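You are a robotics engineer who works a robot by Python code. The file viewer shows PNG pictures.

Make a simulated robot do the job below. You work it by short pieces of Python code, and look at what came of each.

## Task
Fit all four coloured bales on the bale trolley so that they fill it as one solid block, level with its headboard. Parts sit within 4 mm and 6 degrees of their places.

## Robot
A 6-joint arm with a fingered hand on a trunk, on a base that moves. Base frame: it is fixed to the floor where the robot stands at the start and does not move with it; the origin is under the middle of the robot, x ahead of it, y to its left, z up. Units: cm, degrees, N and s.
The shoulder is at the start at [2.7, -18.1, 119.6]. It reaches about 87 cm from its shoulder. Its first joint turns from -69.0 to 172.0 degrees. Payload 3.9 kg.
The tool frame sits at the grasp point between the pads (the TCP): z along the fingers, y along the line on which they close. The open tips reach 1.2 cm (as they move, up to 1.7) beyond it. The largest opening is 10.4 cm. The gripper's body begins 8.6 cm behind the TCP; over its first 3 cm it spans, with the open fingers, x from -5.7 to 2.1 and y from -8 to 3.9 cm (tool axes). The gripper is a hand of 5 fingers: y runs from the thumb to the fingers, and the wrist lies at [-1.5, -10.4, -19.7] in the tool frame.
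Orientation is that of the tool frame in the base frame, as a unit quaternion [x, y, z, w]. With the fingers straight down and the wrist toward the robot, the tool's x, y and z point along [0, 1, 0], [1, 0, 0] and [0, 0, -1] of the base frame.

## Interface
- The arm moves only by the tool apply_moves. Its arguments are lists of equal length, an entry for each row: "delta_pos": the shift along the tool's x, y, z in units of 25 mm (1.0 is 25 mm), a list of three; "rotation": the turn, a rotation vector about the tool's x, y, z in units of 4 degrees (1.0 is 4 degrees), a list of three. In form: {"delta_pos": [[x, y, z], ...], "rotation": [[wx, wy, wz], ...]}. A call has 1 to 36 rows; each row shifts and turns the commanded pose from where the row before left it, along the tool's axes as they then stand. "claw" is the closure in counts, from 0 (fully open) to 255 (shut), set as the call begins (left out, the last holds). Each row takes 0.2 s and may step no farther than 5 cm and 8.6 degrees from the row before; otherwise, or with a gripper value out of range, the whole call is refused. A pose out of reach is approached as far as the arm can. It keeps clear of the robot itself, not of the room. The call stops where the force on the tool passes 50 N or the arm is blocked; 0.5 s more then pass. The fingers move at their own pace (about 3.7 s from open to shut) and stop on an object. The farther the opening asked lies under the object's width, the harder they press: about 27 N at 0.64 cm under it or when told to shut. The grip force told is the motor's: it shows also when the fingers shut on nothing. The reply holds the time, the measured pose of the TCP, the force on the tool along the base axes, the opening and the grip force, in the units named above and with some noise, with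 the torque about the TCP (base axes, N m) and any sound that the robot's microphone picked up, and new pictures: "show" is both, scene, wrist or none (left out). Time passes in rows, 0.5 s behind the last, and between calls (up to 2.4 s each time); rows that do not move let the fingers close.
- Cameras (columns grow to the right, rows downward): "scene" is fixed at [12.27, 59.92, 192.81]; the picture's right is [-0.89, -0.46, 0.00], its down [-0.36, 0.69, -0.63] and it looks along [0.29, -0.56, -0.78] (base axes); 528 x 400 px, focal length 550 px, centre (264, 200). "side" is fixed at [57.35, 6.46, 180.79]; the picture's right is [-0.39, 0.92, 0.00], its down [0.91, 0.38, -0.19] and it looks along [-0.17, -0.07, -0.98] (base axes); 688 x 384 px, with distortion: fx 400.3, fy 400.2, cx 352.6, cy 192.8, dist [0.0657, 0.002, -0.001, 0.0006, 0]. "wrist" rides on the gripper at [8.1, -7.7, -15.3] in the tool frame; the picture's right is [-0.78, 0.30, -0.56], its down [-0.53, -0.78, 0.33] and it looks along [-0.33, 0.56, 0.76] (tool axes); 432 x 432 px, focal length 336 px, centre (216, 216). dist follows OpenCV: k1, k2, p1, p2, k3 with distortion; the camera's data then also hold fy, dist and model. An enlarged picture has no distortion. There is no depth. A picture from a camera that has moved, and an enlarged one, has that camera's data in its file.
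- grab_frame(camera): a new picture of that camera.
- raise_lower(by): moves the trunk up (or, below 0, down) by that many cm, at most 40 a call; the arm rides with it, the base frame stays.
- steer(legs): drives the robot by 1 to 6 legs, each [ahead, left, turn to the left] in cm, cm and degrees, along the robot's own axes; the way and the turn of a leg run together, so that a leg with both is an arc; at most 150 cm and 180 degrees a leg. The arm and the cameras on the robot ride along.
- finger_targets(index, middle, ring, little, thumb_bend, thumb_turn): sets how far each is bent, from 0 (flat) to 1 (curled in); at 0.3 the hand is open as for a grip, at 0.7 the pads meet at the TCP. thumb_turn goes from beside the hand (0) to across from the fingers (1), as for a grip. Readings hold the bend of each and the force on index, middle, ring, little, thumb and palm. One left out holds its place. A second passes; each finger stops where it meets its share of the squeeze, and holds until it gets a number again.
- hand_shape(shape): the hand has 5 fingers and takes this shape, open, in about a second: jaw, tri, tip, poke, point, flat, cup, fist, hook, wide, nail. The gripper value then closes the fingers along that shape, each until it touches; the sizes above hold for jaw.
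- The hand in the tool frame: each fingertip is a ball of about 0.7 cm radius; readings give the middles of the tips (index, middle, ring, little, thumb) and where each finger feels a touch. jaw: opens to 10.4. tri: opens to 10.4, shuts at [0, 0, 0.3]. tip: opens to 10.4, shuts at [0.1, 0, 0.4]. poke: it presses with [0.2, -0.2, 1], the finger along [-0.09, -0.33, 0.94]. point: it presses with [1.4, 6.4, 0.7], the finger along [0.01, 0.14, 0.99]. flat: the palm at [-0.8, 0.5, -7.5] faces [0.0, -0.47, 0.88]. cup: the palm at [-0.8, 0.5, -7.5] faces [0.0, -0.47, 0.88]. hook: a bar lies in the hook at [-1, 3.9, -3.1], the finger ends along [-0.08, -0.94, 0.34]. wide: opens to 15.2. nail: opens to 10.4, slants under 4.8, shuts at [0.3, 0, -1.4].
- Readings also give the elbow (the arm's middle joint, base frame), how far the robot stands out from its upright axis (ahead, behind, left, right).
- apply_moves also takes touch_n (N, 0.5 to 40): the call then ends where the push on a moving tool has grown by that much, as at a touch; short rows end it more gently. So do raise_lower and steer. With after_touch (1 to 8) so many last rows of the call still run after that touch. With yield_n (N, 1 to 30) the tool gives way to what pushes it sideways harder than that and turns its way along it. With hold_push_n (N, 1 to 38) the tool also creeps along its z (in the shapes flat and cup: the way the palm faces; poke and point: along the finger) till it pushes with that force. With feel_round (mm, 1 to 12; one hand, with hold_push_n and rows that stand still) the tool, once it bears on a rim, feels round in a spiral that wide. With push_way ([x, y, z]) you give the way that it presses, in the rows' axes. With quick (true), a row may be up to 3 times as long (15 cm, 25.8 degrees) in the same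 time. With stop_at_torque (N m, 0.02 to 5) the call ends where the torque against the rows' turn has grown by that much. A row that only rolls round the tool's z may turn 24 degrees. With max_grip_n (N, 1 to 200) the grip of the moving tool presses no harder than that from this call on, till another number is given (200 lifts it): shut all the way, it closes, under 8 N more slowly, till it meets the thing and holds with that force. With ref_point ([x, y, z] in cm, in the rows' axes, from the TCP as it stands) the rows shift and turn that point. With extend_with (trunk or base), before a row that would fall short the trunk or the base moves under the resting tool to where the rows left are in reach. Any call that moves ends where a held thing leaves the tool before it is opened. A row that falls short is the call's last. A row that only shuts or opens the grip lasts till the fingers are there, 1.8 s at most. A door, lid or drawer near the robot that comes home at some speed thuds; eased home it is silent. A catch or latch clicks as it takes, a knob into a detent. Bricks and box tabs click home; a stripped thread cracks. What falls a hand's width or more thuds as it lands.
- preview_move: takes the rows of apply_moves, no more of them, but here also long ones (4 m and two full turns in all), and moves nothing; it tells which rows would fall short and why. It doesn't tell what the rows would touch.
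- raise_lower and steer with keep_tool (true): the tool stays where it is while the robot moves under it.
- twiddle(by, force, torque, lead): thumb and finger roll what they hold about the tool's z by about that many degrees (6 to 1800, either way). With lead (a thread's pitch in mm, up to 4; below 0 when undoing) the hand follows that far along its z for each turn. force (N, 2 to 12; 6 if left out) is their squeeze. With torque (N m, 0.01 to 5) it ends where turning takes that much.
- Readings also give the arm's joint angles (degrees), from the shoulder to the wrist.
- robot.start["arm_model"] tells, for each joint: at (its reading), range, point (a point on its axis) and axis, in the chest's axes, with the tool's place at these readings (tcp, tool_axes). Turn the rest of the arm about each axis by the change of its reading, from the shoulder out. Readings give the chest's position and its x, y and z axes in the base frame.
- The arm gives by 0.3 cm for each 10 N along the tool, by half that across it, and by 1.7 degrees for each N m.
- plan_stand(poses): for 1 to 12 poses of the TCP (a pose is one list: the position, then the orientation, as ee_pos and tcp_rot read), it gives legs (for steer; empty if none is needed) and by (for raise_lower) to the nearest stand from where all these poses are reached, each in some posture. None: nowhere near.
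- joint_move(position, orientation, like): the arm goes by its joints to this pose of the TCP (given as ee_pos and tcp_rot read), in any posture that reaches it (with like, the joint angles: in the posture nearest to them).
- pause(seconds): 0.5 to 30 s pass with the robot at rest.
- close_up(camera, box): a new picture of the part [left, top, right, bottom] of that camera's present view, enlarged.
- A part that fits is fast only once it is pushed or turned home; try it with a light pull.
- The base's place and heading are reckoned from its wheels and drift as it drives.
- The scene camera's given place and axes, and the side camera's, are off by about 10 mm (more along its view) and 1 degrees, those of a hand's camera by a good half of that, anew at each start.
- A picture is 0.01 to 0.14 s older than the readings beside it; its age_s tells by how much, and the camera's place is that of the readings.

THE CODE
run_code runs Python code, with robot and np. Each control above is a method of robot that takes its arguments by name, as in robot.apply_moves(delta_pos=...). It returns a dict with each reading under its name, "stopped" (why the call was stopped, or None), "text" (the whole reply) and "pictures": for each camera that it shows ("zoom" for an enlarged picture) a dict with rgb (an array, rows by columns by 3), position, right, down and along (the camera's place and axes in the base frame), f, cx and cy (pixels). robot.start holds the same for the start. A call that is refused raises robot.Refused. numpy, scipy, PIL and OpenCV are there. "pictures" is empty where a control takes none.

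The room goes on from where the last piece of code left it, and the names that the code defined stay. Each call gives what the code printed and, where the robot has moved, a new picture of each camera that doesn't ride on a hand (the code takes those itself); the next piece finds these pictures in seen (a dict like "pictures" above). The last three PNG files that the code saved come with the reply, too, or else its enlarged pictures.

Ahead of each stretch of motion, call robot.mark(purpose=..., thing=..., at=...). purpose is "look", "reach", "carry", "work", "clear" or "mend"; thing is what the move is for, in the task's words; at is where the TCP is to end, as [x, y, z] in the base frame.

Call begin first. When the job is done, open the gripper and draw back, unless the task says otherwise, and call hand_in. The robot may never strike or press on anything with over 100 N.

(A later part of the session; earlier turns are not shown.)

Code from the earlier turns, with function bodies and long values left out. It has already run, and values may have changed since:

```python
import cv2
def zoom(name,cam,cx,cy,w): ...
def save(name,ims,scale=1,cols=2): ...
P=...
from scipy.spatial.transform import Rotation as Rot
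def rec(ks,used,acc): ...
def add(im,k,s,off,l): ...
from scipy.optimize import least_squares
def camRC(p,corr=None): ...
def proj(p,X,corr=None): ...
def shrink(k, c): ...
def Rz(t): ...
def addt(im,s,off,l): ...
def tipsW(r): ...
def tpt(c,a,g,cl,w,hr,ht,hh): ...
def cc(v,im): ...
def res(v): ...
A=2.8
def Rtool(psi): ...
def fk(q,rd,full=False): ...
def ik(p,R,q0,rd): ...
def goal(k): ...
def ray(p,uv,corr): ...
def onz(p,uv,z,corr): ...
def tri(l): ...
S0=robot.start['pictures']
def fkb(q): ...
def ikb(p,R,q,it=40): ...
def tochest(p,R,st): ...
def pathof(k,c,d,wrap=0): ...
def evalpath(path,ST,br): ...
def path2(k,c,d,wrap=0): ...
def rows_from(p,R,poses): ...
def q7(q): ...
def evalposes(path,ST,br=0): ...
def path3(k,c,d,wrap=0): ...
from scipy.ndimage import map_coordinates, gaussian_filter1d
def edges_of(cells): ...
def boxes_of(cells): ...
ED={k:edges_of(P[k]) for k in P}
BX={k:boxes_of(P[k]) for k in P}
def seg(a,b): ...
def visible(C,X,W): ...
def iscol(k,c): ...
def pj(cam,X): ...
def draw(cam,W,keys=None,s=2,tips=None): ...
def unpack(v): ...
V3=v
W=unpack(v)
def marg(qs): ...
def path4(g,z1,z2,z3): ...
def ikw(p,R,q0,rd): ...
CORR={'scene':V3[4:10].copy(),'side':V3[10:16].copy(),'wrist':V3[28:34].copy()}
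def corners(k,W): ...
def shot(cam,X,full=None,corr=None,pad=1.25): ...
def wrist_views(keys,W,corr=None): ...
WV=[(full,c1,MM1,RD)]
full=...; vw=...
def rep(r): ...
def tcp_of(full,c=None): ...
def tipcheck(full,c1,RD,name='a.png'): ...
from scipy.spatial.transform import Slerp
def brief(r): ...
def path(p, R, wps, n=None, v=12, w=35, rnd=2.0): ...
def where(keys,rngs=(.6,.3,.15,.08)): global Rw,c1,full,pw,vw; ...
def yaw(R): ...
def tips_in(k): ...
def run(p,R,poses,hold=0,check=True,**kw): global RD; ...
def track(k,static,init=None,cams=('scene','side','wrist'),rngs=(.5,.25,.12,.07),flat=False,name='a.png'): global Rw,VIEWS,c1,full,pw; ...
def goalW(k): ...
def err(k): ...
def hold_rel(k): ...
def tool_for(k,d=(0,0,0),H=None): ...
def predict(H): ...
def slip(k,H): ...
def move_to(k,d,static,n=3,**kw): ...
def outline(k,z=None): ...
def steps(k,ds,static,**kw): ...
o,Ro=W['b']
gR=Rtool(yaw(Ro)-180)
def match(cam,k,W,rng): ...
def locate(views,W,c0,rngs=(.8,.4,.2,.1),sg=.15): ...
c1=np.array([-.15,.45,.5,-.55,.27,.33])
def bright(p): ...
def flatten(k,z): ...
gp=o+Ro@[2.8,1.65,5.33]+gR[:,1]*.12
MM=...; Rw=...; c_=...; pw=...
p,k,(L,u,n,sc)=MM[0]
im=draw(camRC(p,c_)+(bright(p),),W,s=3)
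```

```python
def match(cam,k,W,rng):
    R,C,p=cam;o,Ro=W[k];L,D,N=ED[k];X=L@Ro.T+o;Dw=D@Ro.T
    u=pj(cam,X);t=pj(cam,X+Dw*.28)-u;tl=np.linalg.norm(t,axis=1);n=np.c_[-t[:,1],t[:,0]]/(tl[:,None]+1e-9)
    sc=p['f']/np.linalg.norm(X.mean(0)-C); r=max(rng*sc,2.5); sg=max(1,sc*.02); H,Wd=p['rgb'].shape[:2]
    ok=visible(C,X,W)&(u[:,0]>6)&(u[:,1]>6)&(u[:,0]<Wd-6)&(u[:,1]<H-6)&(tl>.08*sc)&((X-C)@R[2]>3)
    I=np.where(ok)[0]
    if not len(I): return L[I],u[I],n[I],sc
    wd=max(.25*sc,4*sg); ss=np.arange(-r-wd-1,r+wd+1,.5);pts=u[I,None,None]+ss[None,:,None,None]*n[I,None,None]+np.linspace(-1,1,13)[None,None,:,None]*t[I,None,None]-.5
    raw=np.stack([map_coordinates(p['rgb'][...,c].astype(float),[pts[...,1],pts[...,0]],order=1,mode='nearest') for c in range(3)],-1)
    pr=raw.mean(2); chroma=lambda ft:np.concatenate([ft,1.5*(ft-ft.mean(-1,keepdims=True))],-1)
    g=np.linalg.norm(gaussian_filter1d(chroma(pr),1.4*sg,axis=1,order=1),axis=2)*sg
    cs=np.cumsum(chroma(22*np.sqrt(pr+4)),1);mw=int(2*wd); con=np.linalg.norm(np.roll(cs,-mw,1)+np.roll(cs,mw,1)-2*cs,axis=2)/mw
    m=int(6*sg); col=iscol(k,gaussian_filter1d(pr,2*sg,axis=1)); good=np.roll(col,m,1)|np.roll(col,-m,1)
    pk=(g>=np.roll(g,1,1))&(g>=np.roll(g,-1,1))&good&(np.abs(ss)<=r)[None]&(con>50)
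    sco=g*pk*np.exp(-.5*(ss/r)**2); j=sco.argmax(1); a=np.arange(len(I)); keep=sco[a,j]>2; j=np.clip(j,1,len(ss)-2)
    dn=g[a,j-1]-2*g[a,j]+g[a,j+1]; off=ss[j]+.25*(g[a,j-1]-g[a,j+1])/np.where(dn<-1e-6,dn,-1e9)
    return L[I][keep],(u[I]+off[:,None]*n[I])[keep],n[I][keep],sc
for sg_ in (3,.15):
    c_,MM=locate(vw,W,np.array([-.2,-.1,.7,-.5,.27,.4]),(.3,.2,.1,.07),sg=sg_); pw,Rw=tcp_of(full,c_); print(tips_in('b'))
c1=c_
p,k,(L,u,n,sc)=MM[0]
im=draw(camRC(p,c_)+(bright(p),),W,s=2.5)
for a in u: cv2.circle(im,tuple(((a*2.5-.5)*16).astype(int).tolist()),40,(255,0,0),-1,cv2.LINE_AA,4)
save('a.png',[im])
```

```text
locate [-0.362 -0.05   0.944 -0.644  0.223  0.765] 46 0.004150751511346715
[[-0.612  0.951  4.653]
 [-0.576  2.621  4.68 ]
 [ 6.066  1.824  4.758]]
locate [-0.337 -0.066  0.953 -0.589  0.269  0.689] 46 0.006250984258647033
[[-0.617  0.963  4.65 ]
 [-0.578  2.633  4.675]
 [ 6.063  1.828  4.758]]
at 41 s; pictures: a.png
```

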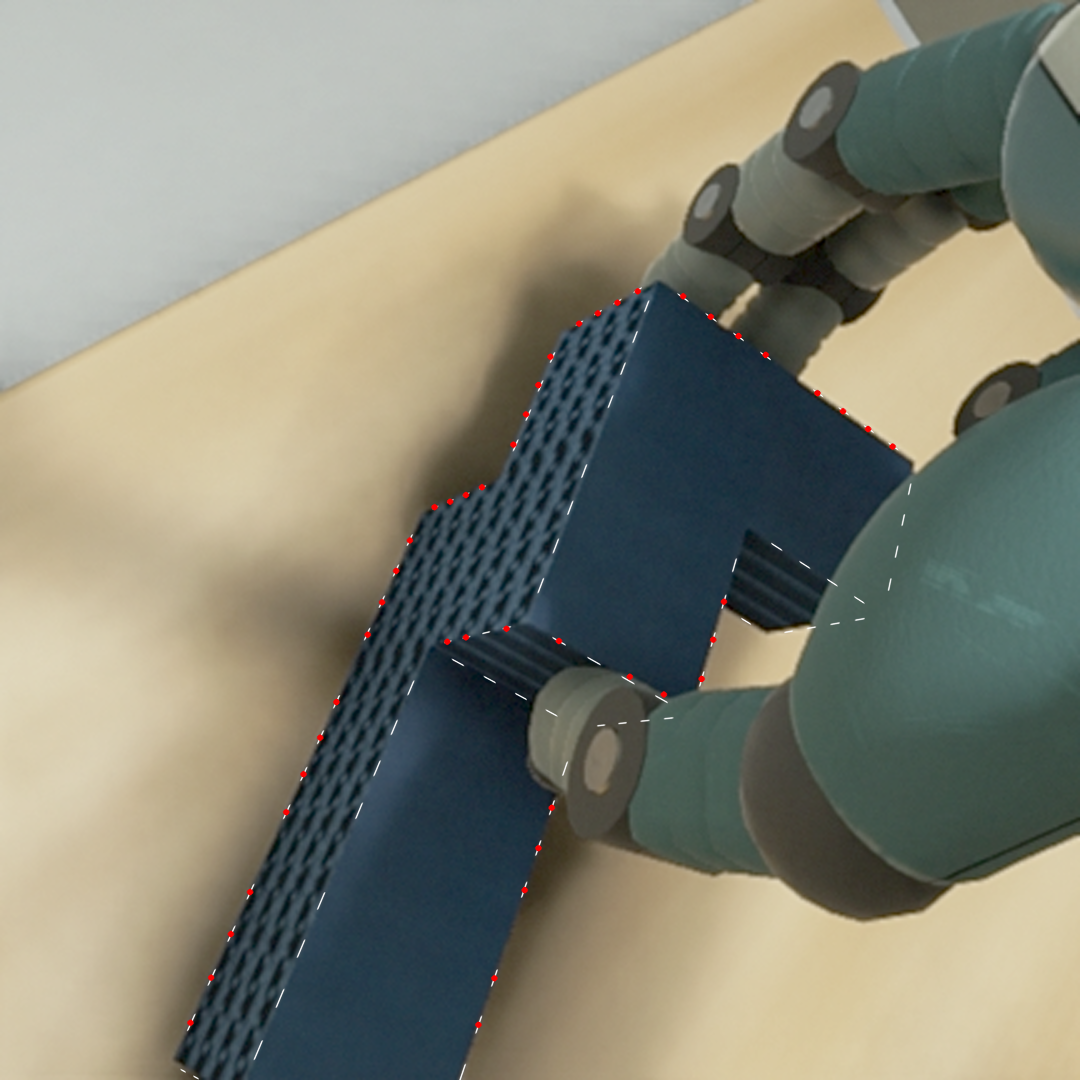

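```python
H=hold_rel('b')
robot.mark(purpose='carry',thing='blue bale',at=tool_for('b',(0,0,1.5))[0].tolist())
def inhand(k,H):
    """piece pose in the hand from the hand camera alone"""
    global full,pw,Rw
    W[k]=predict(H); full,vw=wrist_views(k,W,c1); c_,MM=locate(vw,W,c1,(.4,.2,.1,.07),sg=3)
    p2,R2=tcp_of(full,c_); o,R=W[k]; H2=(R2.T@(o-p2),R2.T@R); pw,Rw=tcp_of(full,c1); W[k]=(pw+Rw@H2[0],Rw@H2[1]); slip(k,H)
    p=vw[0][0]; save('a.png',[draw(camRC(p,c1)+(bright(p),),W,s=2)]); return H2
run(pw,Rw,path(pw,Rw,[(pw+[0,0,1.6],Rw)],n=4))
H=inhand('b',H); print(tips_in('b'))
```

```text
{'stopped': None, 't': 42.6, 'ee_pos': [67.26, -4.1, 88.17], 'force': [0.1, -0.1, -0.3], 'torque': [-0.01, 0.02, 0.0], 'finger_gap': 5.15, 'grip_force': 4.8, 'finger forces': [2.6, 2.2, 0.1, 0.1, 4.6, 0.0], 'joint angles': [36.4, 4.7, 0.0, 48.4, -32.7, -75.2, 78.4]}
tips [[0.87, 3.33, 0.43], [-0.8, 3.29, 0.41], [0.01, -3.35, 0.33]] {'touch': [[0.97, 2.79, 0.39], [-0.81, 2.79, 0.36], None, None, [0.05, -2.7, 0.33]], "joints allow a turn about the tool's z of": [20.0, -120.0]}
locate [-0.445  0.107  1.054 -1.053 -0.101  0.769] 48 0.0035624984172918338
slip (tool frame) [ 0.064 -0.052 -0.094] [0.531 0.193 0.196]
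[[-0.671  1.017  4.585]
 [-0.637  2.687  4.615]
 [ 6.006  1.905  4.634]]
at 43 s; pictures: scene, side, a.png
```

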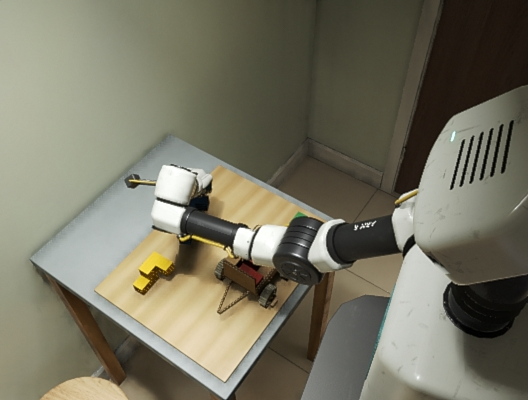

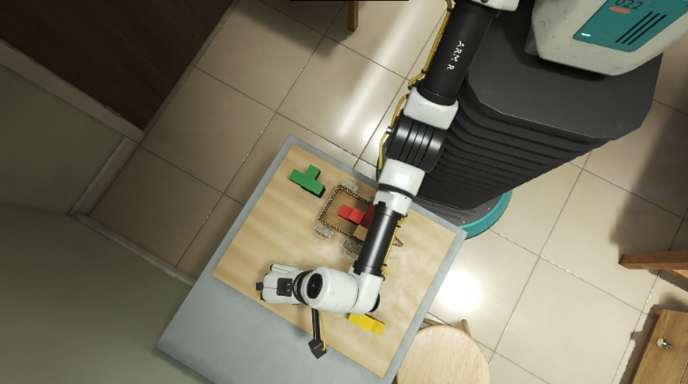

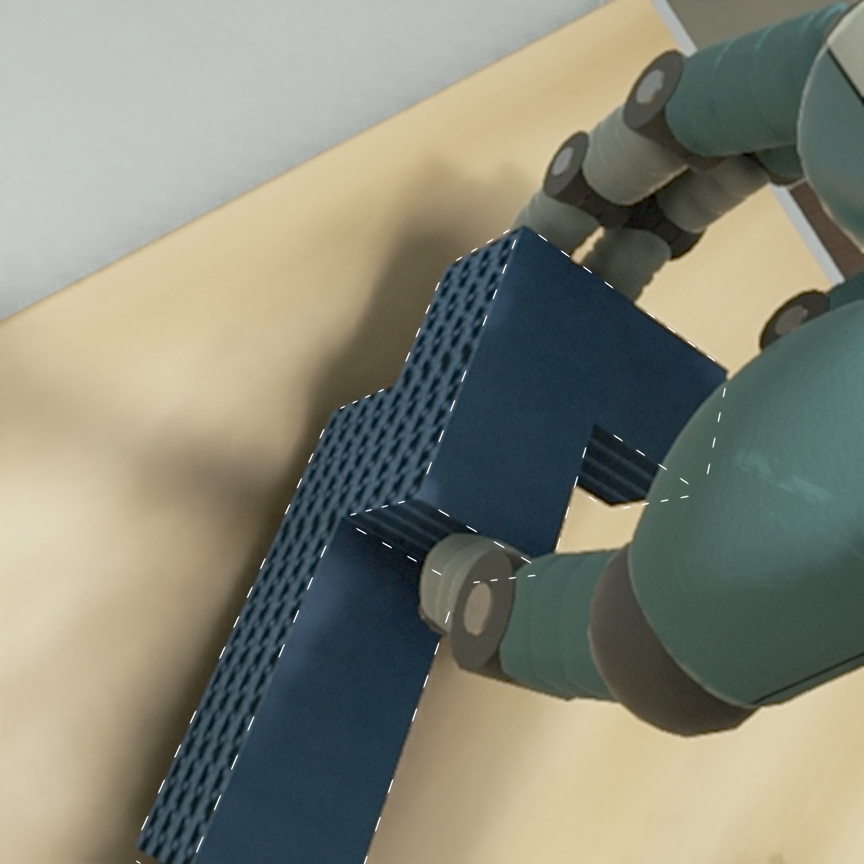

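```python
e1=tool_for('b',(0,1.0,7.0)); e2=tool_for('b',(0,1.0,3.6)); sl=Slerp([0,1],Rot.from_matrix([Rw,e1[1]]))
def along(u,z): return np.r_[(pw+(e1[0]-pw)*u)[:2],z],sl(u).as_matrix()
wps=[along(.03,93),along(.25,97.6),e1,e2]
ps=path(pw,Rw,wps,v=8,w=33,rnd=1.3); print(len(ps))
run(pw,Rw,ps)
c1=np.array([-.5,.6,.2,-.55,.27,.35])
track('b','tr',predict(H),rngs=(.7,.4,.2,.1,.07)); err('b'); slip('b',H); print(pw-wps[-1][0]); print(tips_in('b'))
```

```text
30
{'stopped': None, 't': 49.4, 'ee_pos': [43.53, 6.1, 94.26], 'force': [0.3, 0.4, -0.8], 'torque': [-0.03, 0.0, -0.01], 'finger_gap': 5.14, 'grip_force': 5.3, 'finger forces': [2.7, 1.9, 0.1, 0.0, 4.6, 0.1], 'joint angles': [-3.6, 38.7, 0.0, 120.5, 71.9, -88.1, -53.1]}
tips [[0.73, 3.23, 0.36], [-0.8, 3.29, 0.41], [0.22, -3.27, 0.29]] {'touch': [[0.78, 2.81, 0.29], [-0.83, 2.83, 0.4], None, None, [0.17, -2.71, 0.3]], "joints allow a turn about the tool's z of": [80.0, -30.0]}
track b [ 0.04   0.138 -0.031  1.031 -0.262 -1.383] cam [ 0.078 -0.16  -0.179  0.294 -0.021  0.048] [('scb', 34, 0.01), ('sib', 2, 0.048), ('wrb', 47, 0.013), ('wrt', 41, 0.005), ('wrr', 13, 0.002)]
err b [0.523 0.969 3.618] [ 0.006 -0.734 -1.263]
slip (tool frame) [-0.097  0.128  0.217] [-1.28  -0.003  1.253]
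[0.025 0.366 0.26 ]
[[-0.418  0.993  4.8  ]
 [-0.517  2.521  4.759]
 [ 6.065  1.67   4.965]]
at 49 s; pictures: scene, side, a.png
```

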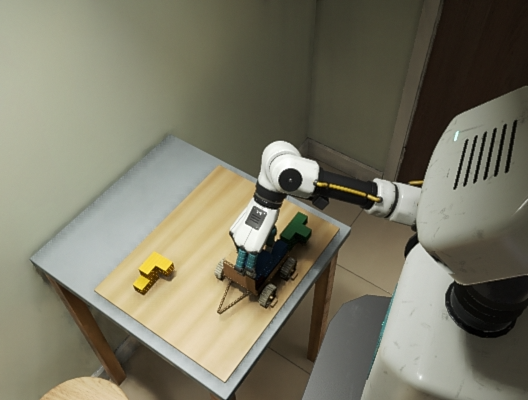

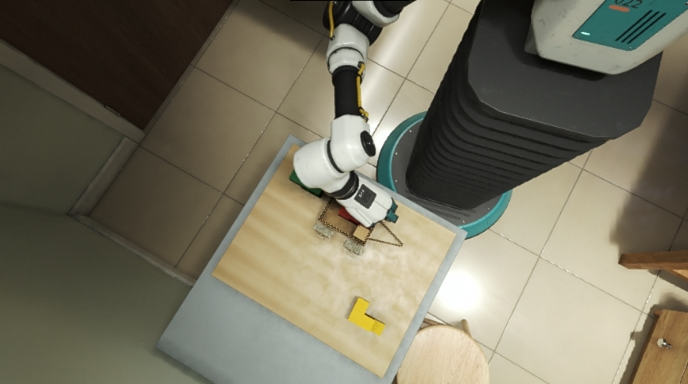

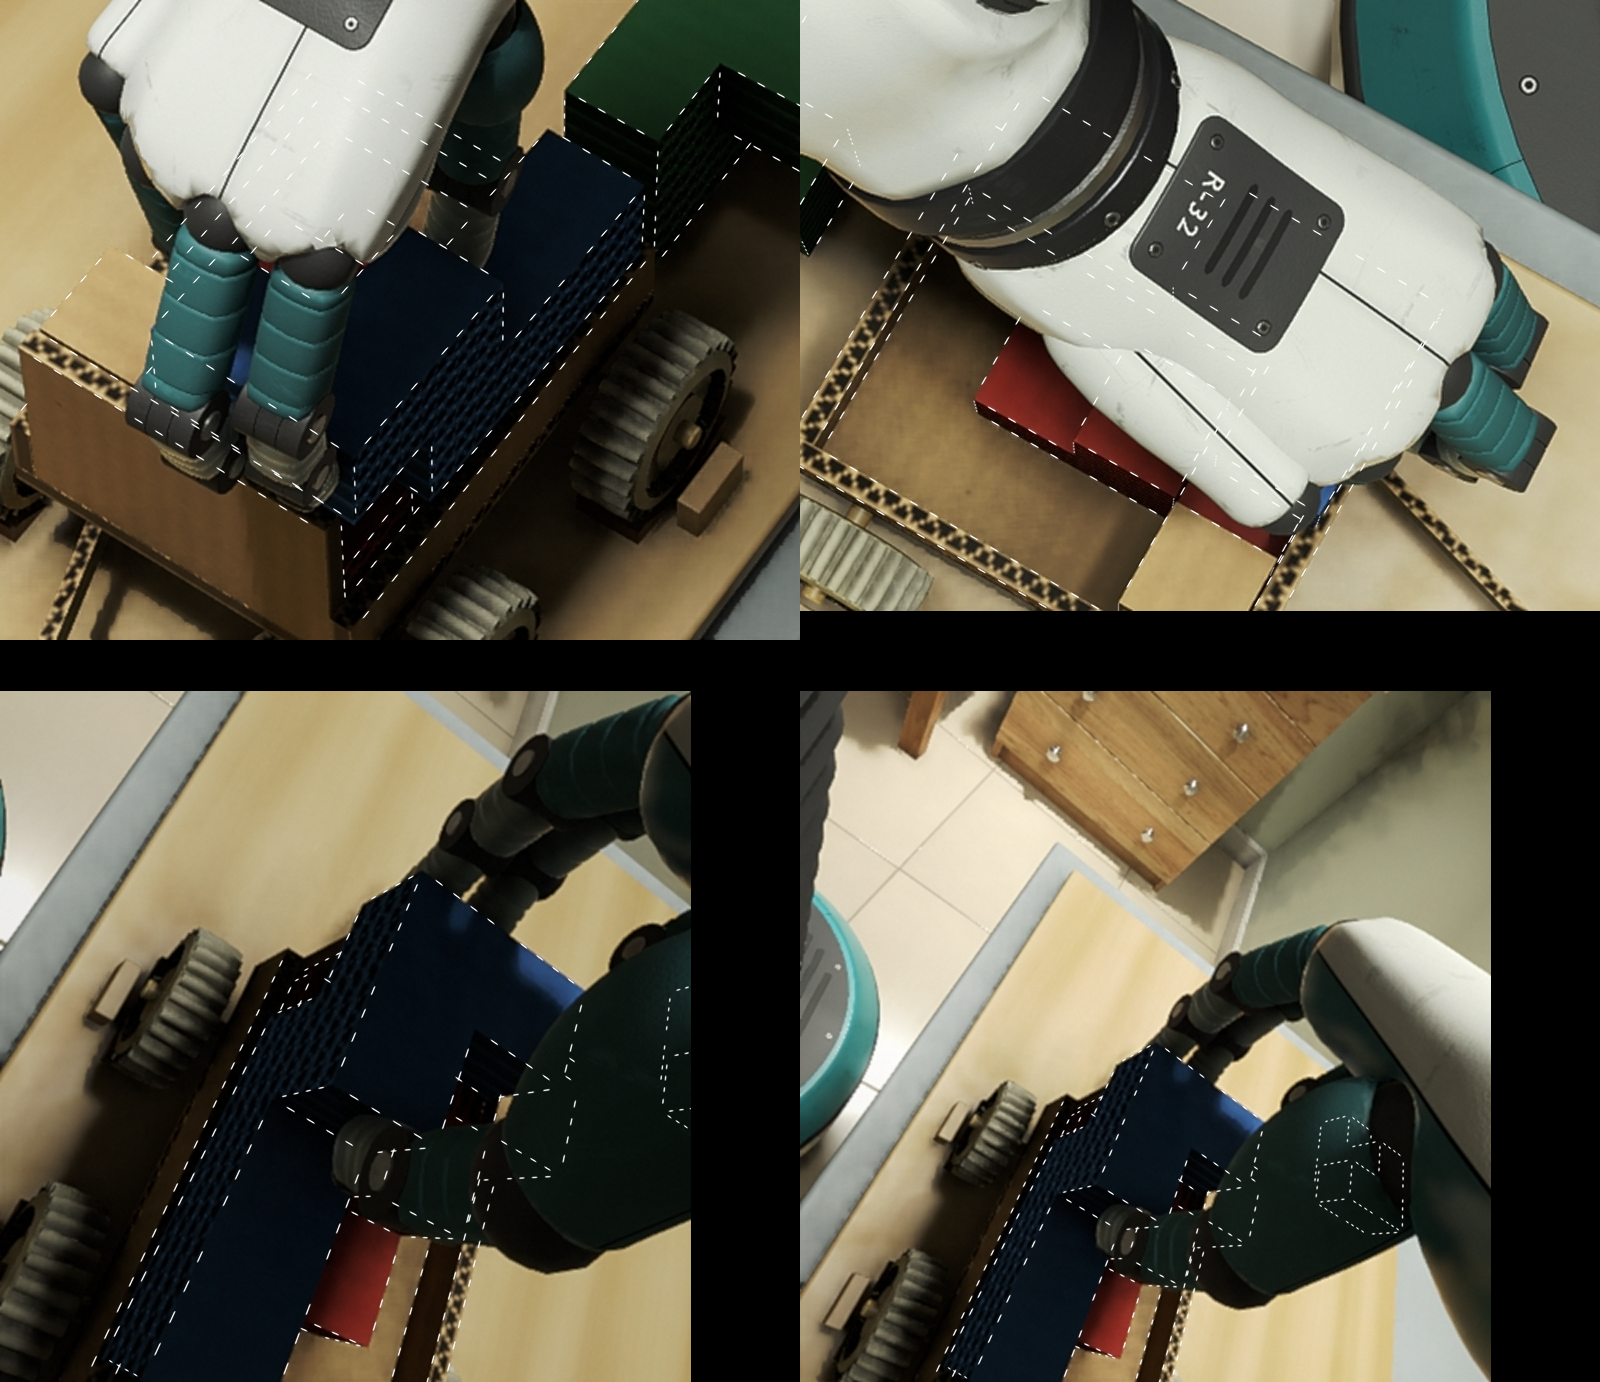

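```python
zb=V3[3]+.03
bc=[onz(S0['side'],uv,zb,CORR['side']) for uv in [(295,143),(458,234),(384,376),(212,275)]]; print(bc)
_iscol=iscol
def iscol(k,c):
    if k=='B': return (c[...,0]+1.)>1.15*(c[...,2]+1.)
    if k=='b':
        r,g,b=[c[...,i]+1. for i in range(3)]; return (b>1.25*r)&(b>1.08*g)
    return _iscol(k,c)
# measure the board's top edges in the side camera
lines=[]
for i in range(4):
    a,b=bc[i],bc[(i+1)%4]; d=(b-a)/np.linalg.norm(b-a); nn=np.array([d[1],-d[0],0]); nn*=np.sign(nn@(a-np.mean(bc,0))); pts=[]
    for f in (.12,.37,.63,.88):
        c=a+(b-a)*f; p=shot('side',np.array([c+[4,4,0],c-[4,4,0],c+[4,-4,0],c-[4,-4,0]]))
        for t in np.arange(-4,4.1,.5):
            ss=np.arange(-.7,.7,.01); X=c+d*t+ss[:,None,None]*nn+np.linspace(-.25,.25,7)[None,:,None]*d; u=proj(p,X.reshape(-1,3),CORR['side'])-.5
            pr=np.stack([map_coordinates(p['rgb'][...,ch].astype(float),[u[:,1],u[:,0]],order=1) for ch in range(3)],-1).reshape(len(ss),7,3).mean(1)
            y=(pr[:,0]-pr[:,2])/(pr.sum(1)+1); i0,i1=y[:20].mean(),y[-20:].mean()
            if i0>.07 and i1<.03 and pr[-20:].mean()>60:
                j=np.where(y>(i0+i1)/2)[0].max(); pts.append(c+d*t+ss[j]*nn)
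    pts=np.array(pts); tt=(pts-a)@d; e=(pts-a)@nn
    s=least_squares(lambda x:(x[0]+x[1]*tt-e)/.02,[np.median(e),0],loss='cauchy'); print(i,len(pts),s.x,np.median(np.abs(s.fun))*.02)
    lines.append((a+nn*s.x[0],d+nn*s.x[1])); print(np.degrees(np.arctan2(lines[-1][1][1],lines[-1][1][0])))
bc2=[]
for i in range(4):
    (a,d),(b,e)=lines[i-1],lines[i]; t=np.linalg.solve(np.c_[d[:2],-e[:2]],(b-a)[:2]); bc2.append(a+d*t[0])
print(bc2)
l=sum([seg(bc2[i],bc2[(i+1)%4])[::2] for i in range(4)],[])
ED['B']=tuple(np.array([o[i] for o in l]) for i in range(3)); BX['B']=np.array([(c-[0,0,.5],c-[-.01,-.01,.45]) for c in bc2]); W['B']=(np.zeros(3),np.eye(3))
def wrist_views(keys,W,corr=None):
    full=robot.grab_frame(camera='wrist')['pictures']['wrist']; out=[]
    for k in keys:
        X=ED['B'][0] if k=='B' else corners(k,W)
        X=X[(X-full['position'])@full['along']>4]
        if k=='B':
            u=proj(full,X,corr); X=X[((u>0)&(u<432)).all(1)]
        if len(X)<2: continue
        p=shot('wrist',X,full,corr,1.35 if k!='B' else 1.05)
        if p is not None: out.append((p,k))
    return full,out
def show(k,name='a.png',s=2):
    ims=[]
    for c,p,kk in VIEWS:
        if kk in k and c!='side':
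            cam=camRC(p,c1 if c=='wrist' else CORR[c]); im=draw(cam+(bright(p),),W,s=s)
            for a in match(cam+(p,),kk,W,.07)[1]: cv2.circle(im,tuple(((a*s-.5)*16).astype(int).tolist()),32,(255,0,0),-1,cv2.LINE_AA,4)
            w=im.shape[1]; ims.append(im[:,max(w//2-216*s,0):w//2+216*s])
    save(name,ims)
track('b','trB',rngs=(.4,.2,.1,.07)); err('b'); print(c1); print(tips_in('b')); show('btB')
```

```text
[array([ 33.889, -18.696,  81.399]), array([40.023, 27.632, 81.399]), array([76.933, 22.62 , 81.399]), array([ 71.571, -23.625,  81.399])]
0 26 [-0.194  0.003] 0.0030364850855883335
82.6059065564068
1 68 [-0.221  0.006] 0.0037414022853505258
-7.3793673344802855
2 49 [ 0.72  -0.013] 0.0024345210674397433
-97.36236359547311
3 68 [0.338 0.001] 0.004163419460138151
172.620818777486
[array([ 34.031, -19.104,  81.399]), array([40.067, 27.404, 81.399]), array([77.648, 22.536, 81.399]), array([ 71.638, -23.975,  81.399])]
track b [ 0.013 -0.022 -0.038 -0.037  0.065 -0.036] cam [-0.119  0.131 -0.038 -0.302 -0.346 -0.092] [('scb', 33, 0.009), ('sib', 3, 0.039), ('wrb', 50, 0.02), ('wrt', 42, 0.011), ('wrr', 13, 0.011), ('wrB', 50, 0.01)]
err b [0.503 0.953 3.58 ] [ 0.065 -0.688 -1.3  ]
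[-0.541  0.571 -0.017 -0.558 -0.098  0.305]
[[-0.394  0.974  4.864]
 [-0.494  2.502  4.828]
 [ 6.09   1.654  4.974]]
at 49 s; pictures: a.png
```

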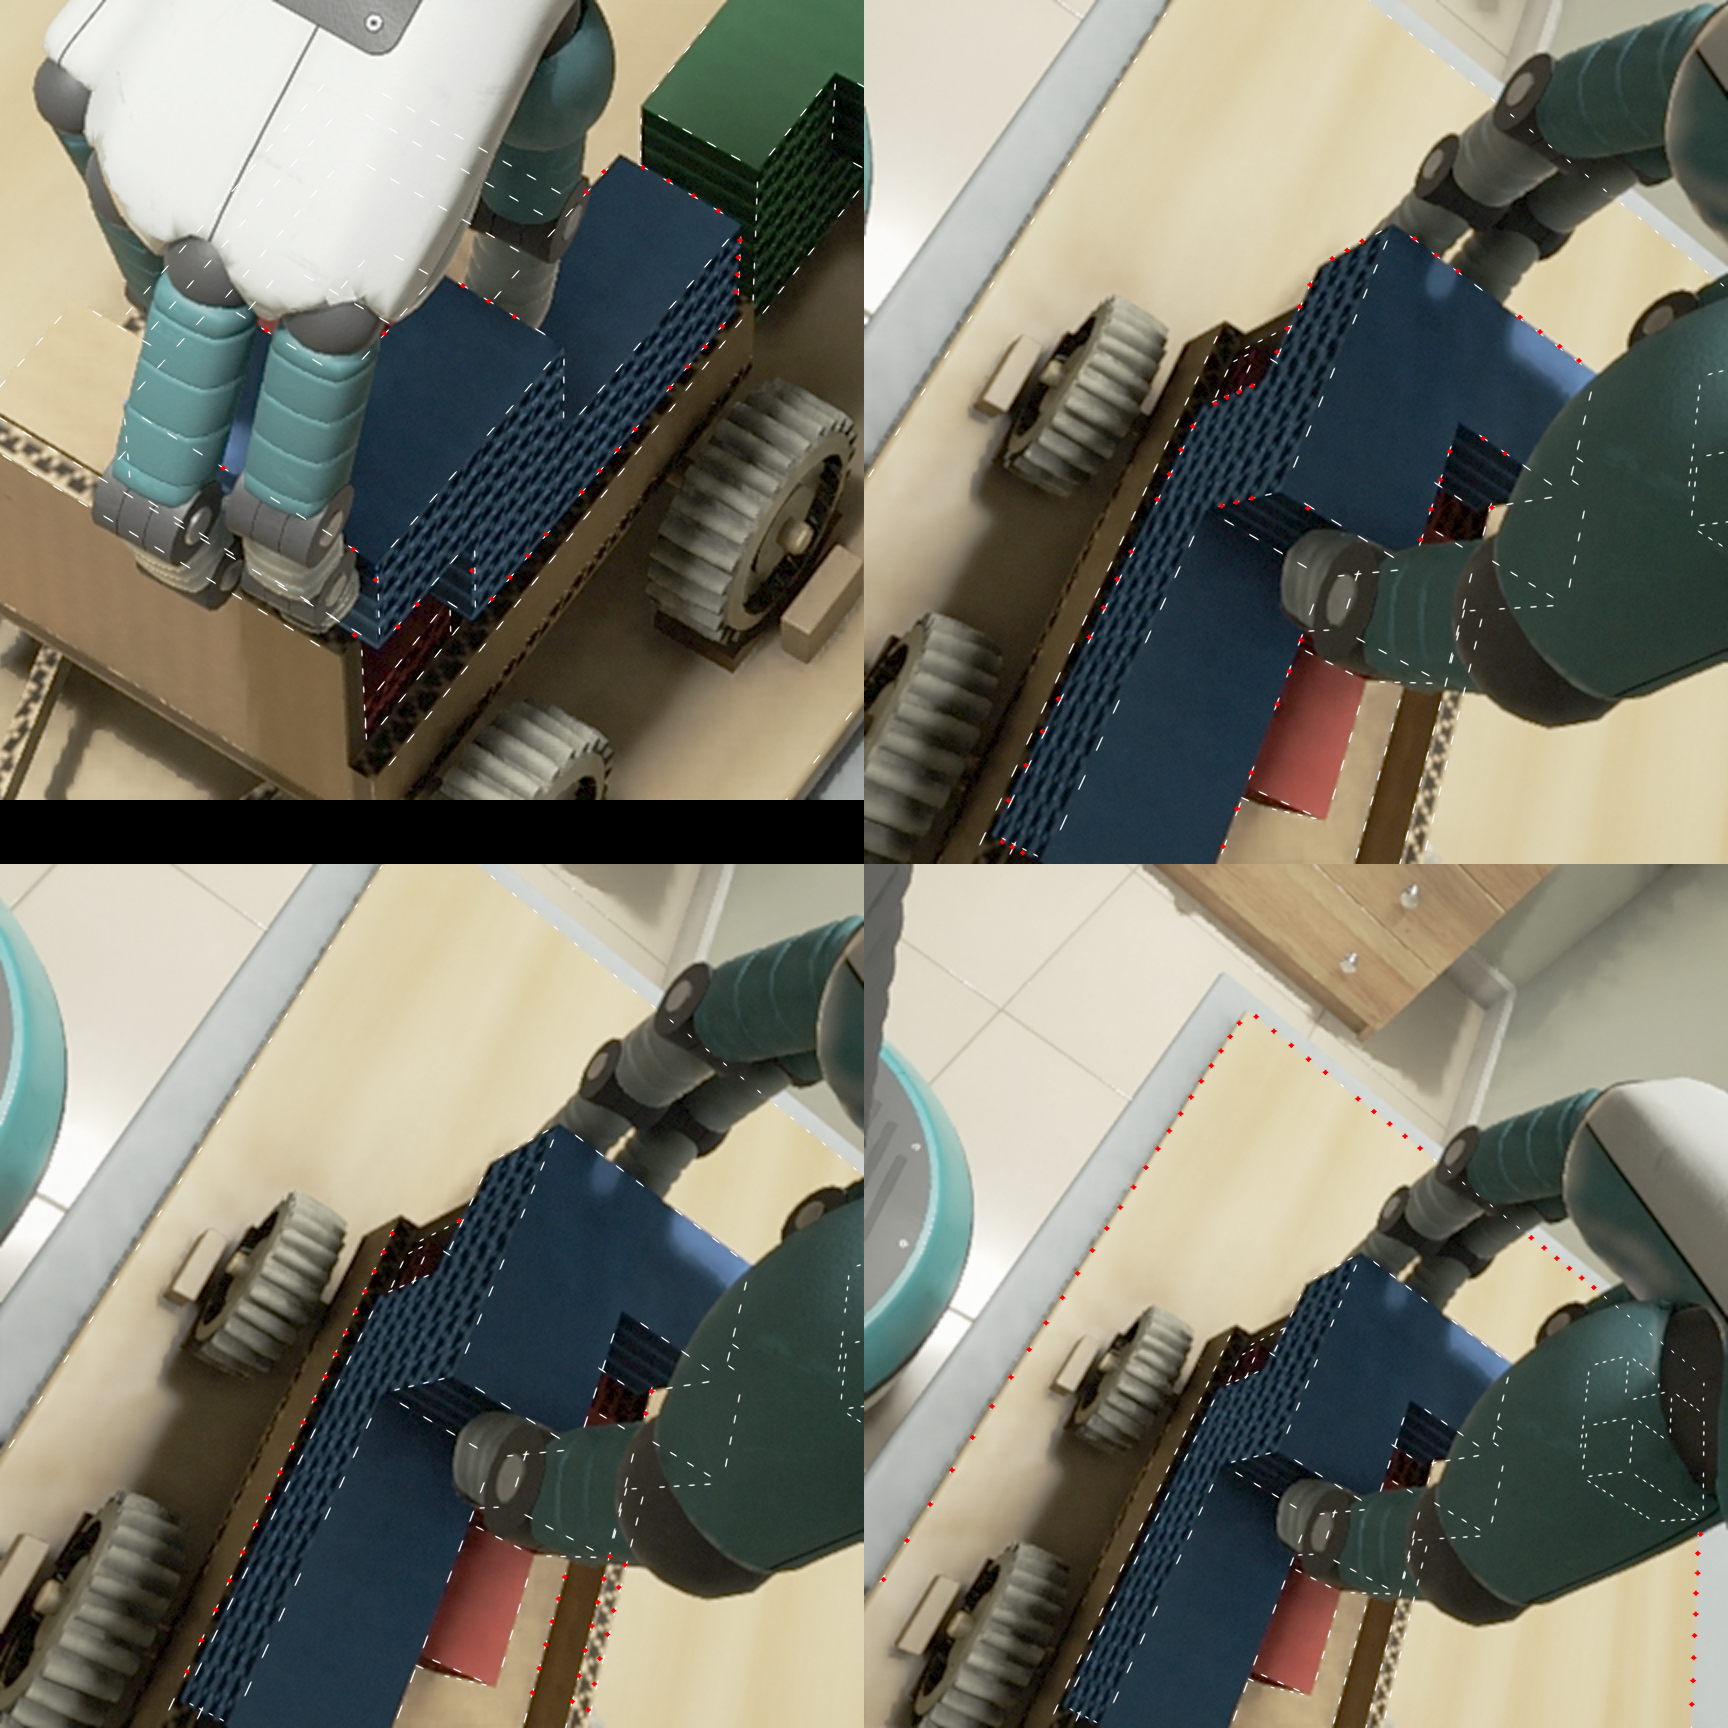

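```python
move_to('b',(0,.12,3.15),'trB',n=4); outline('b'); show('b')
```

```text
{'stopped': None, 't': 50.7, 'ee_pos': [43.99, 5.42, 93.85], 'force': [-0.6, -0.3, -0.4], 'torque': [0.01, 0.0, 0.02], 'finger_gap': 5.11, 'grip_force': 4.0, 'finger forces': [2.0, 1.6, 0.0, 0.0, 3.7, 0.0], 'joint angles': [-2.2, 37.9, 0.0, 118.3, 71.7, -89.3, -55.4]}
tips [[0.73, 3.23, 0.36], [-0.8, 3.29, 0.41], [0.02, -3.43, 0.39]] {'touch': [[0.73, 2.75, 0.37], [-0.8, 2.89, 0.43], None, None, [-0.03, -2.75, 0.28]], "joints allow a turn about the tool's z of": [90.0, -30.0]}
track b [ 0.123  0.057 -0.117 -0.469  0.884  1.77 ] cam [-0.027 -0.027  0.174 -0.02  -0.008  0.067] [('scb', 34, 0.011), ('sib', 2, 0.008), ('wrb', 51, 0.017), ('wrt', 42, 0.007), ('wrr', 9, 0.005), ('wrB', 48, 0.006)]
slip (tool frame) [-0.072 -0.022  0.001] [ 0.537  0.864 -1.718]
tcp miss [-0.06   0.011  0.069]
err b [-0.027  0.091  3.227] [0.662 0.289 1.391]
   [8.35 5.65 0.  ] [-0.02  0.17  3.21]
   [8.35 8.35 0.  ] [-0.09  0.17  3.24]
   [0.05 8.35 0.  ] [-0.08 -0.03  3.28]
   [0.05 5.65 0.  ] [-0.02 -0.03  3.25]
   [11.15  8.35  2.8 ] [-0.07  0.2   3.23]
   [5.65 8.35 2.8 ] [-0.07  0.07  3.25]
   [11.15  2.85  2.8 ] [0.06 0.2  3.16]
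   [8.45 2.85 2.8 ] [0.06 0.14 3.17]
   [8.45 5.65 2.8 ] [-0.01  0.14  3.21]
   [5.65 5.65 2.8 ] [-0.01  0.07  3.22]
at 51 s; pictures: scene, side, a.png
```

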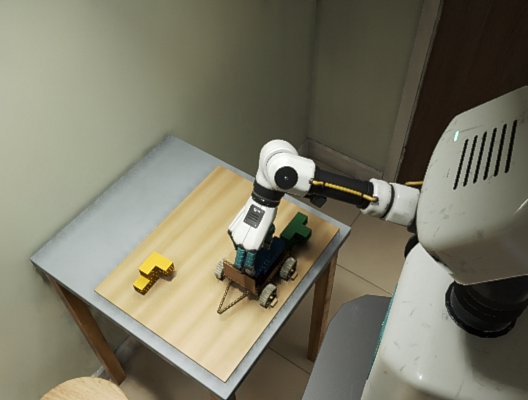

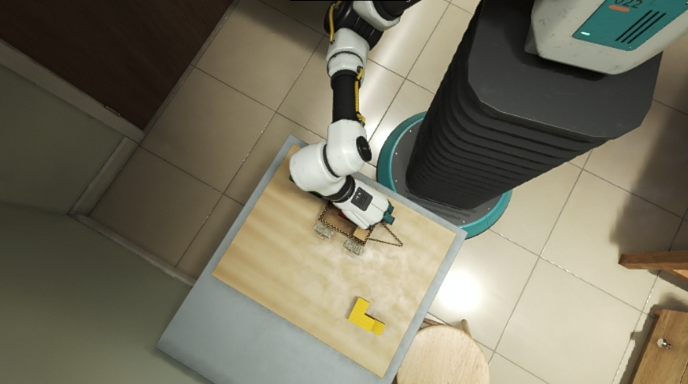

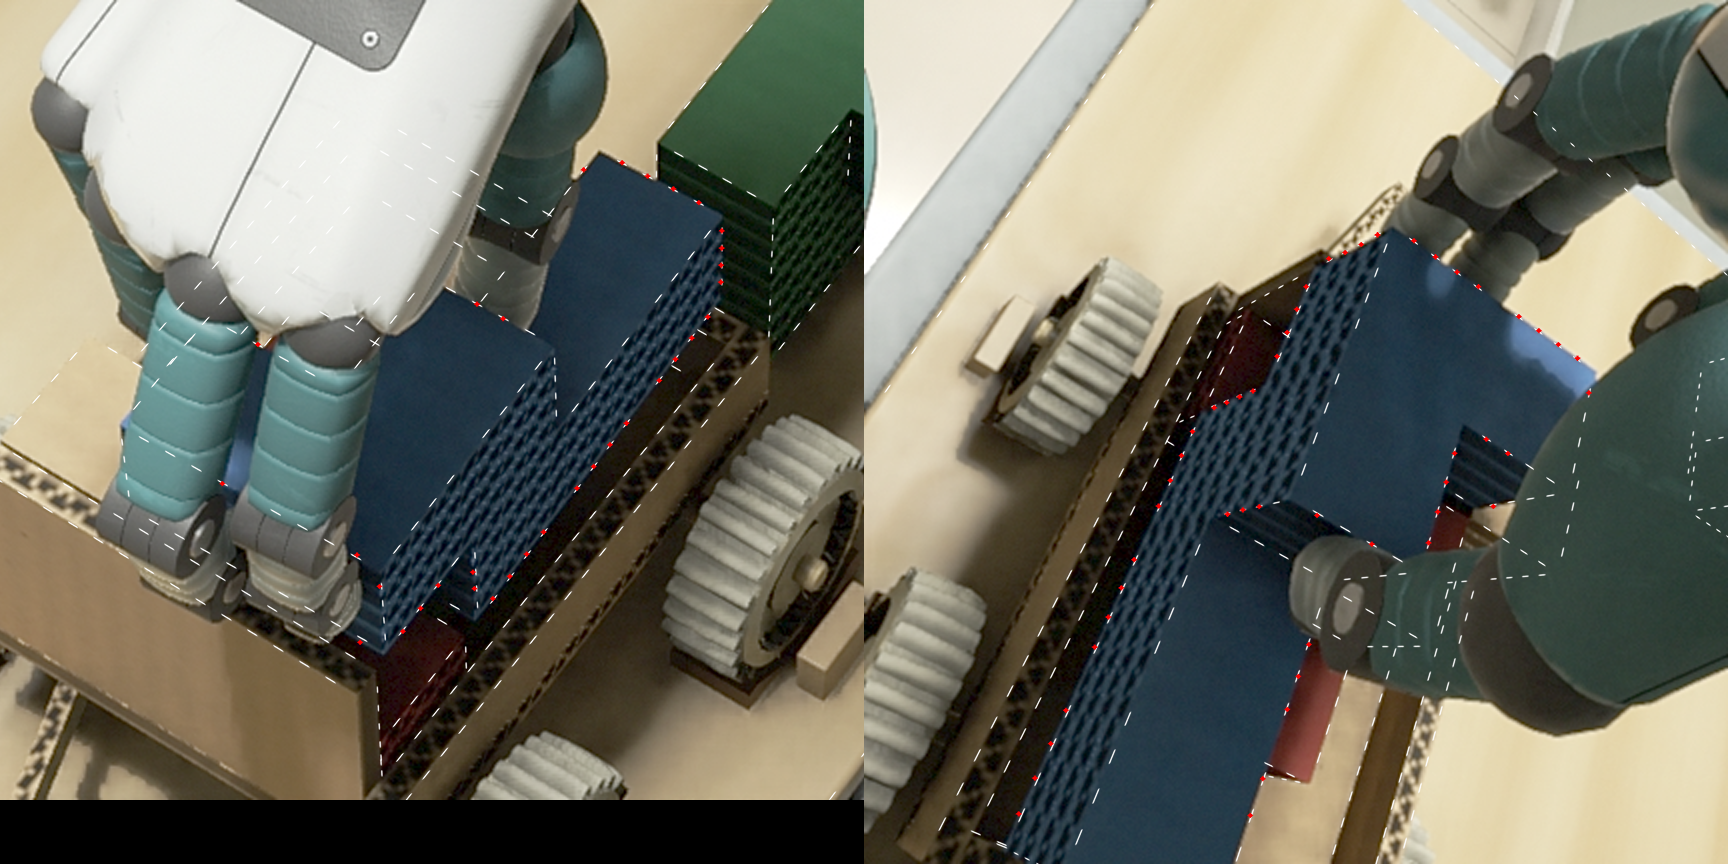

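```python
def tool_for(k,d=(0,0,0),H=None):
    ho,hR=H or hold_rel(k); og,Rg=goalW(k); Rt=W['t'][1]; d=np.r_[d,np.zeros(6-len(d))]; cen=(np.mean(P[k],0)+.5)*A
    R2=Rot.from_rotvec(Rt@d[3:],degrees=True).as_matrix()@Rg; o2=og+Rg@cen+Rt@d[:3]-R2@cen
    R=R2@hR.T; return o2-R@ho,R
steps('b',[(0,.13,z,0,0,.35) for z in (3.15,3.05,2.9,2.7,2.45,2.2)],'trB',touch_n=2.5); outline('b'); show('b')
```

```text
{'stopped': None, 't': 52.3, 'ee_pos': [44.21, 5.38, 92.91], 'force': [0.0, 0.8, -0.8], 'torque': [-0.03, 0.01, -0.02], 'finger_gap': 5.11, 'grip_force': 4.1, 'finger forces': [2.0, 2.0, 0.0, 0.0, 4.1, 0.1], 'joint angles': [-3.2, 37.0, 0.0, 117.8, 69.9, -87.9, -56.2]}
tips [[0.73, 3.23, 0.36], [-0.8, 3.29, 0.41], [0.04, -3.36, 0.26]] {'touch': [[0.82, 2.82, 0.33], [-0.85, 2.76, 0.46], None, None, [-0.05, -2.7, 0.29]], "joints allow a turn about the tool's z of": [90.0, -30.0]}
track b [-0.089 -0.102  0.101  0.425 -1.096 -0.248] cam [-0.021  0.056 -0.154 -0.095  0.018 -0.082] [('scb', 33, 0.008), ('sib', 3, 0.039), ('wrb', 46, 0.015), ('wrt', 40, 0.007), ('wrr', 11, 0.012), ('wrB', 55, 0.009)]
slip (tool frame) [ 0.05  -0.025 -0.033] [-0.46  -1.123  0.261]
tcp miss [0.095 0.002 0.032]
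err b [-0.005  0.044  2.262] [-1.135 -0.142  0.178]
   [8.35 5.65 0.  ] [ 0.   -0.01  2.28]
   [8.35 8.35 0.  ] [-0.   -0.01  2.23]
   [0.05 8.35 0.  ] [-0.   -0.03  2.21]
   [0.05 5.65 0.  ] [ 0.   -0.03  2.26]
   [11.15  8.35  2.8 ] [-0.01  0.06  2.24]
   [5.65 8.35 2.8 ] [-0.01  0.04  2.22]
   [11.15  2.85  2.8 ] [0.01 0.06 2.35]
   [8.45 2.85 2.8 ] [0.01 0.05 2.34]
   [8.45 5.65 2.8 ] [-0.    0.05  2.28]
   [5.65 5.65 2.8 ] [-0.    0.04  2.28]
at 52 s; pictures: scene, side, a.png
```

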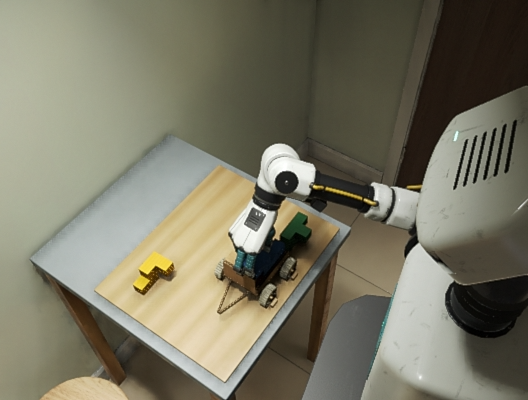

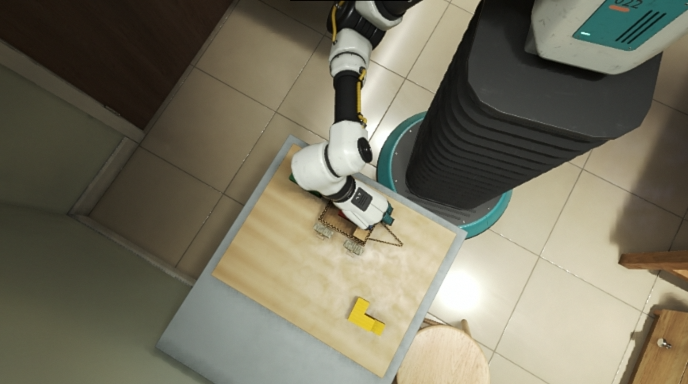

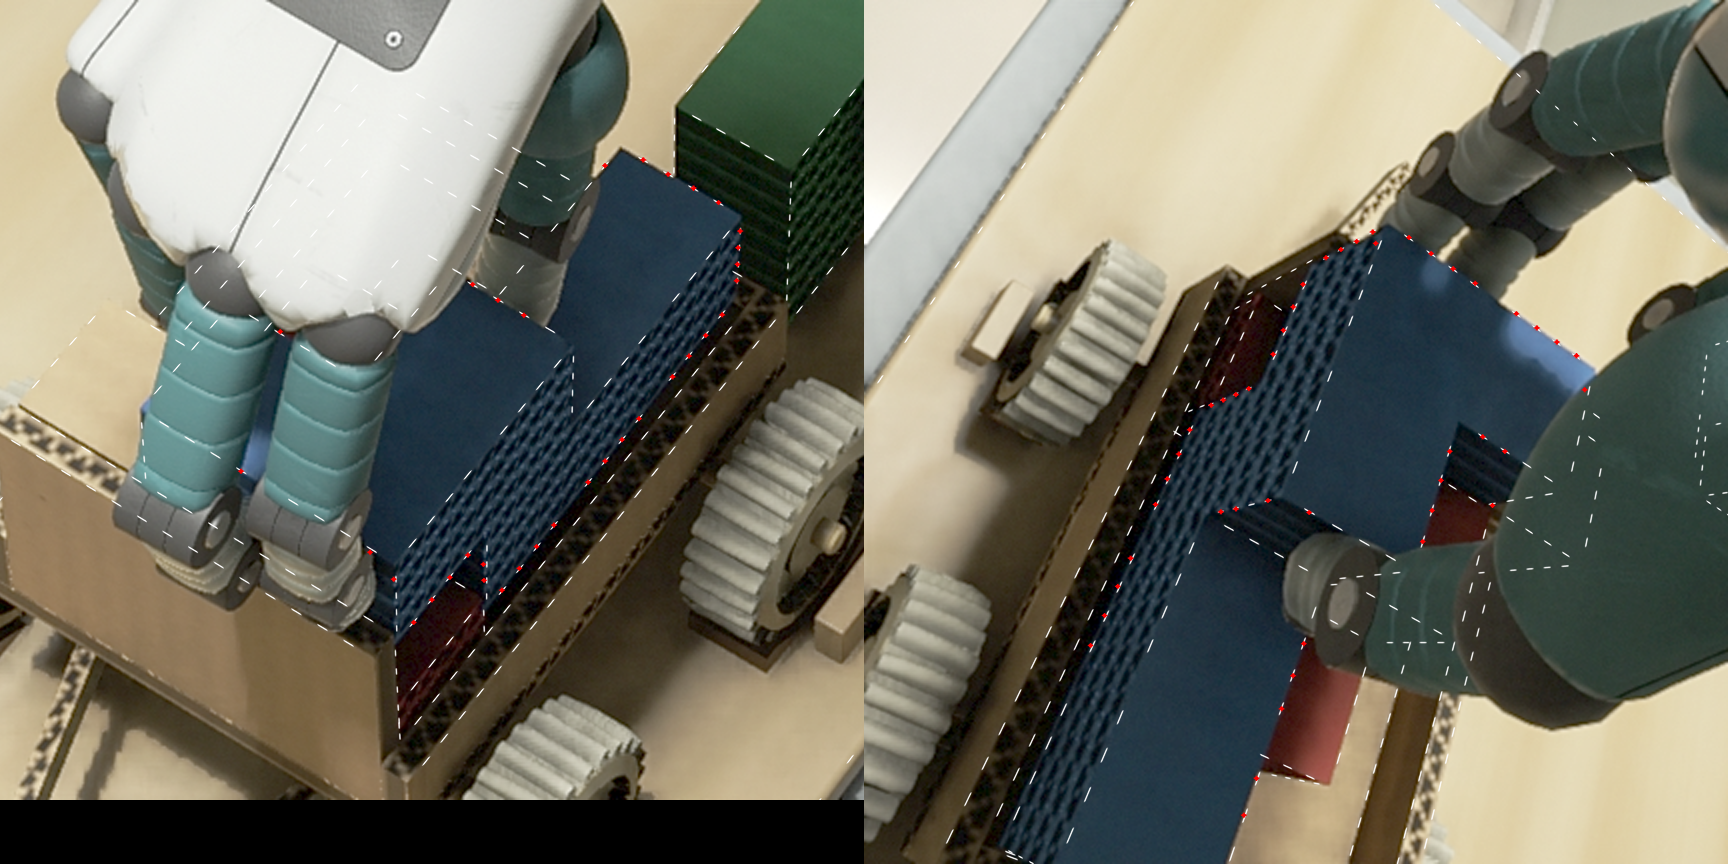

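```python
print(tips_in('b'))
steps('b',[(0.01,.01,z,-.6,0,.15) for z in (2.1,1.85,1.6,1.4)],'trB',touch_n=2.5); outline('b'); show('b'); print(tips_in('b'))
```

```text
[[-0.461  1.032  4.84 ]
 [-0.522  2.562  4.798]
 [ 6.128  1.728  4.968]]
{'stopped': "stopped in row 4: the force on the tool changed by as much as was asked; the commanded pose now lies on the row's line, as far along as the tool got", 't': 53.9, 'ee_pos': [44.13, 5.58, 92.16], 'force': [0.5, -0.9, 1.1], 'torque': [0.03, -0.01, -0.05], 'finger_gap': 5.14, 'grip_force': 5.0, 'finger forces': [2.1, 3.3, 0.1, 0.0, 4.3, 0.0], 'joint angles': [-2.8, 35.7, 0.0, 116.2, 69.4, -88.6, -57.2]}
tips [[0.73, 3.23, 0.36], [-0.8, 3.29, 0.41], [0.04, -3.36, 0.26]] {'touch': [[0.82, 2.82, 0.36], [-0.93, 2.91, 0.59], None, None, [-0.04, -2.75, 0.34]], "joints allow a turn about the tool's z of": [90.0, -30.0], 'stopped in row 4': "the force on the tool changed by as much as was asked; the commanded pose now lies on the row's line, as far along as the tool got"}
track b [ 0.093 -0.081 -0.137 -0.863 -1.03   0.29 ] cam [-0.124  0.162  0.066 -0.094 -0.079  0.078] [('scb', 23, 0.004), ('sib', 3, 0.002), ('wrb', 32, 0.011), ('wrt', 42, 0.004), ('wrr', 10, 0.012), ('wrB', 50, 0.01)]
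slip (tool frame) [-0.022  0.053  0.012] [ 0.813 -1.051 -0.222]
tcp miss [-0.026  0.005  0.088]
err b [ 0.059 -0.036  1.485] [-1.585  0.168  0.424]
   [8.35 5.65 0.  ] [ 0.06 -0.1   1.51]
   [8.35 8.35 0.  ] [ 0.04 -0.1   1.43]
   [0.05 8.35 0.  ] [ 0.04 -0.16  1.46]
   [0.05 5.65 0.  ] [ 0.06 -0.16  1.53]
   [11.15  8.35  2.8 ] [ 0.05 -0.    1.42]
   [5.65 8.35 2.8 ] [ 0.05 -0.04  1.44]
   [11.15  2.85  2.8 ] [ 0.09 -0.    1.57]
   [8.45 2.85 2.8 ] [ 0.09 -0.02  1.58]
   [8.45 5.65 2.8 ] [ 0.07 -0.02  1.5 ]
   [5.65 5.65 2.8 ] [ 0.07 -0.04  1.51]
[[-0.415  1.016  4.911]
 [-0.471  2.546  4.841]
 [ 6.178  1.687  4.932]]
at 54 s; pictures: scene, side, a.png
```

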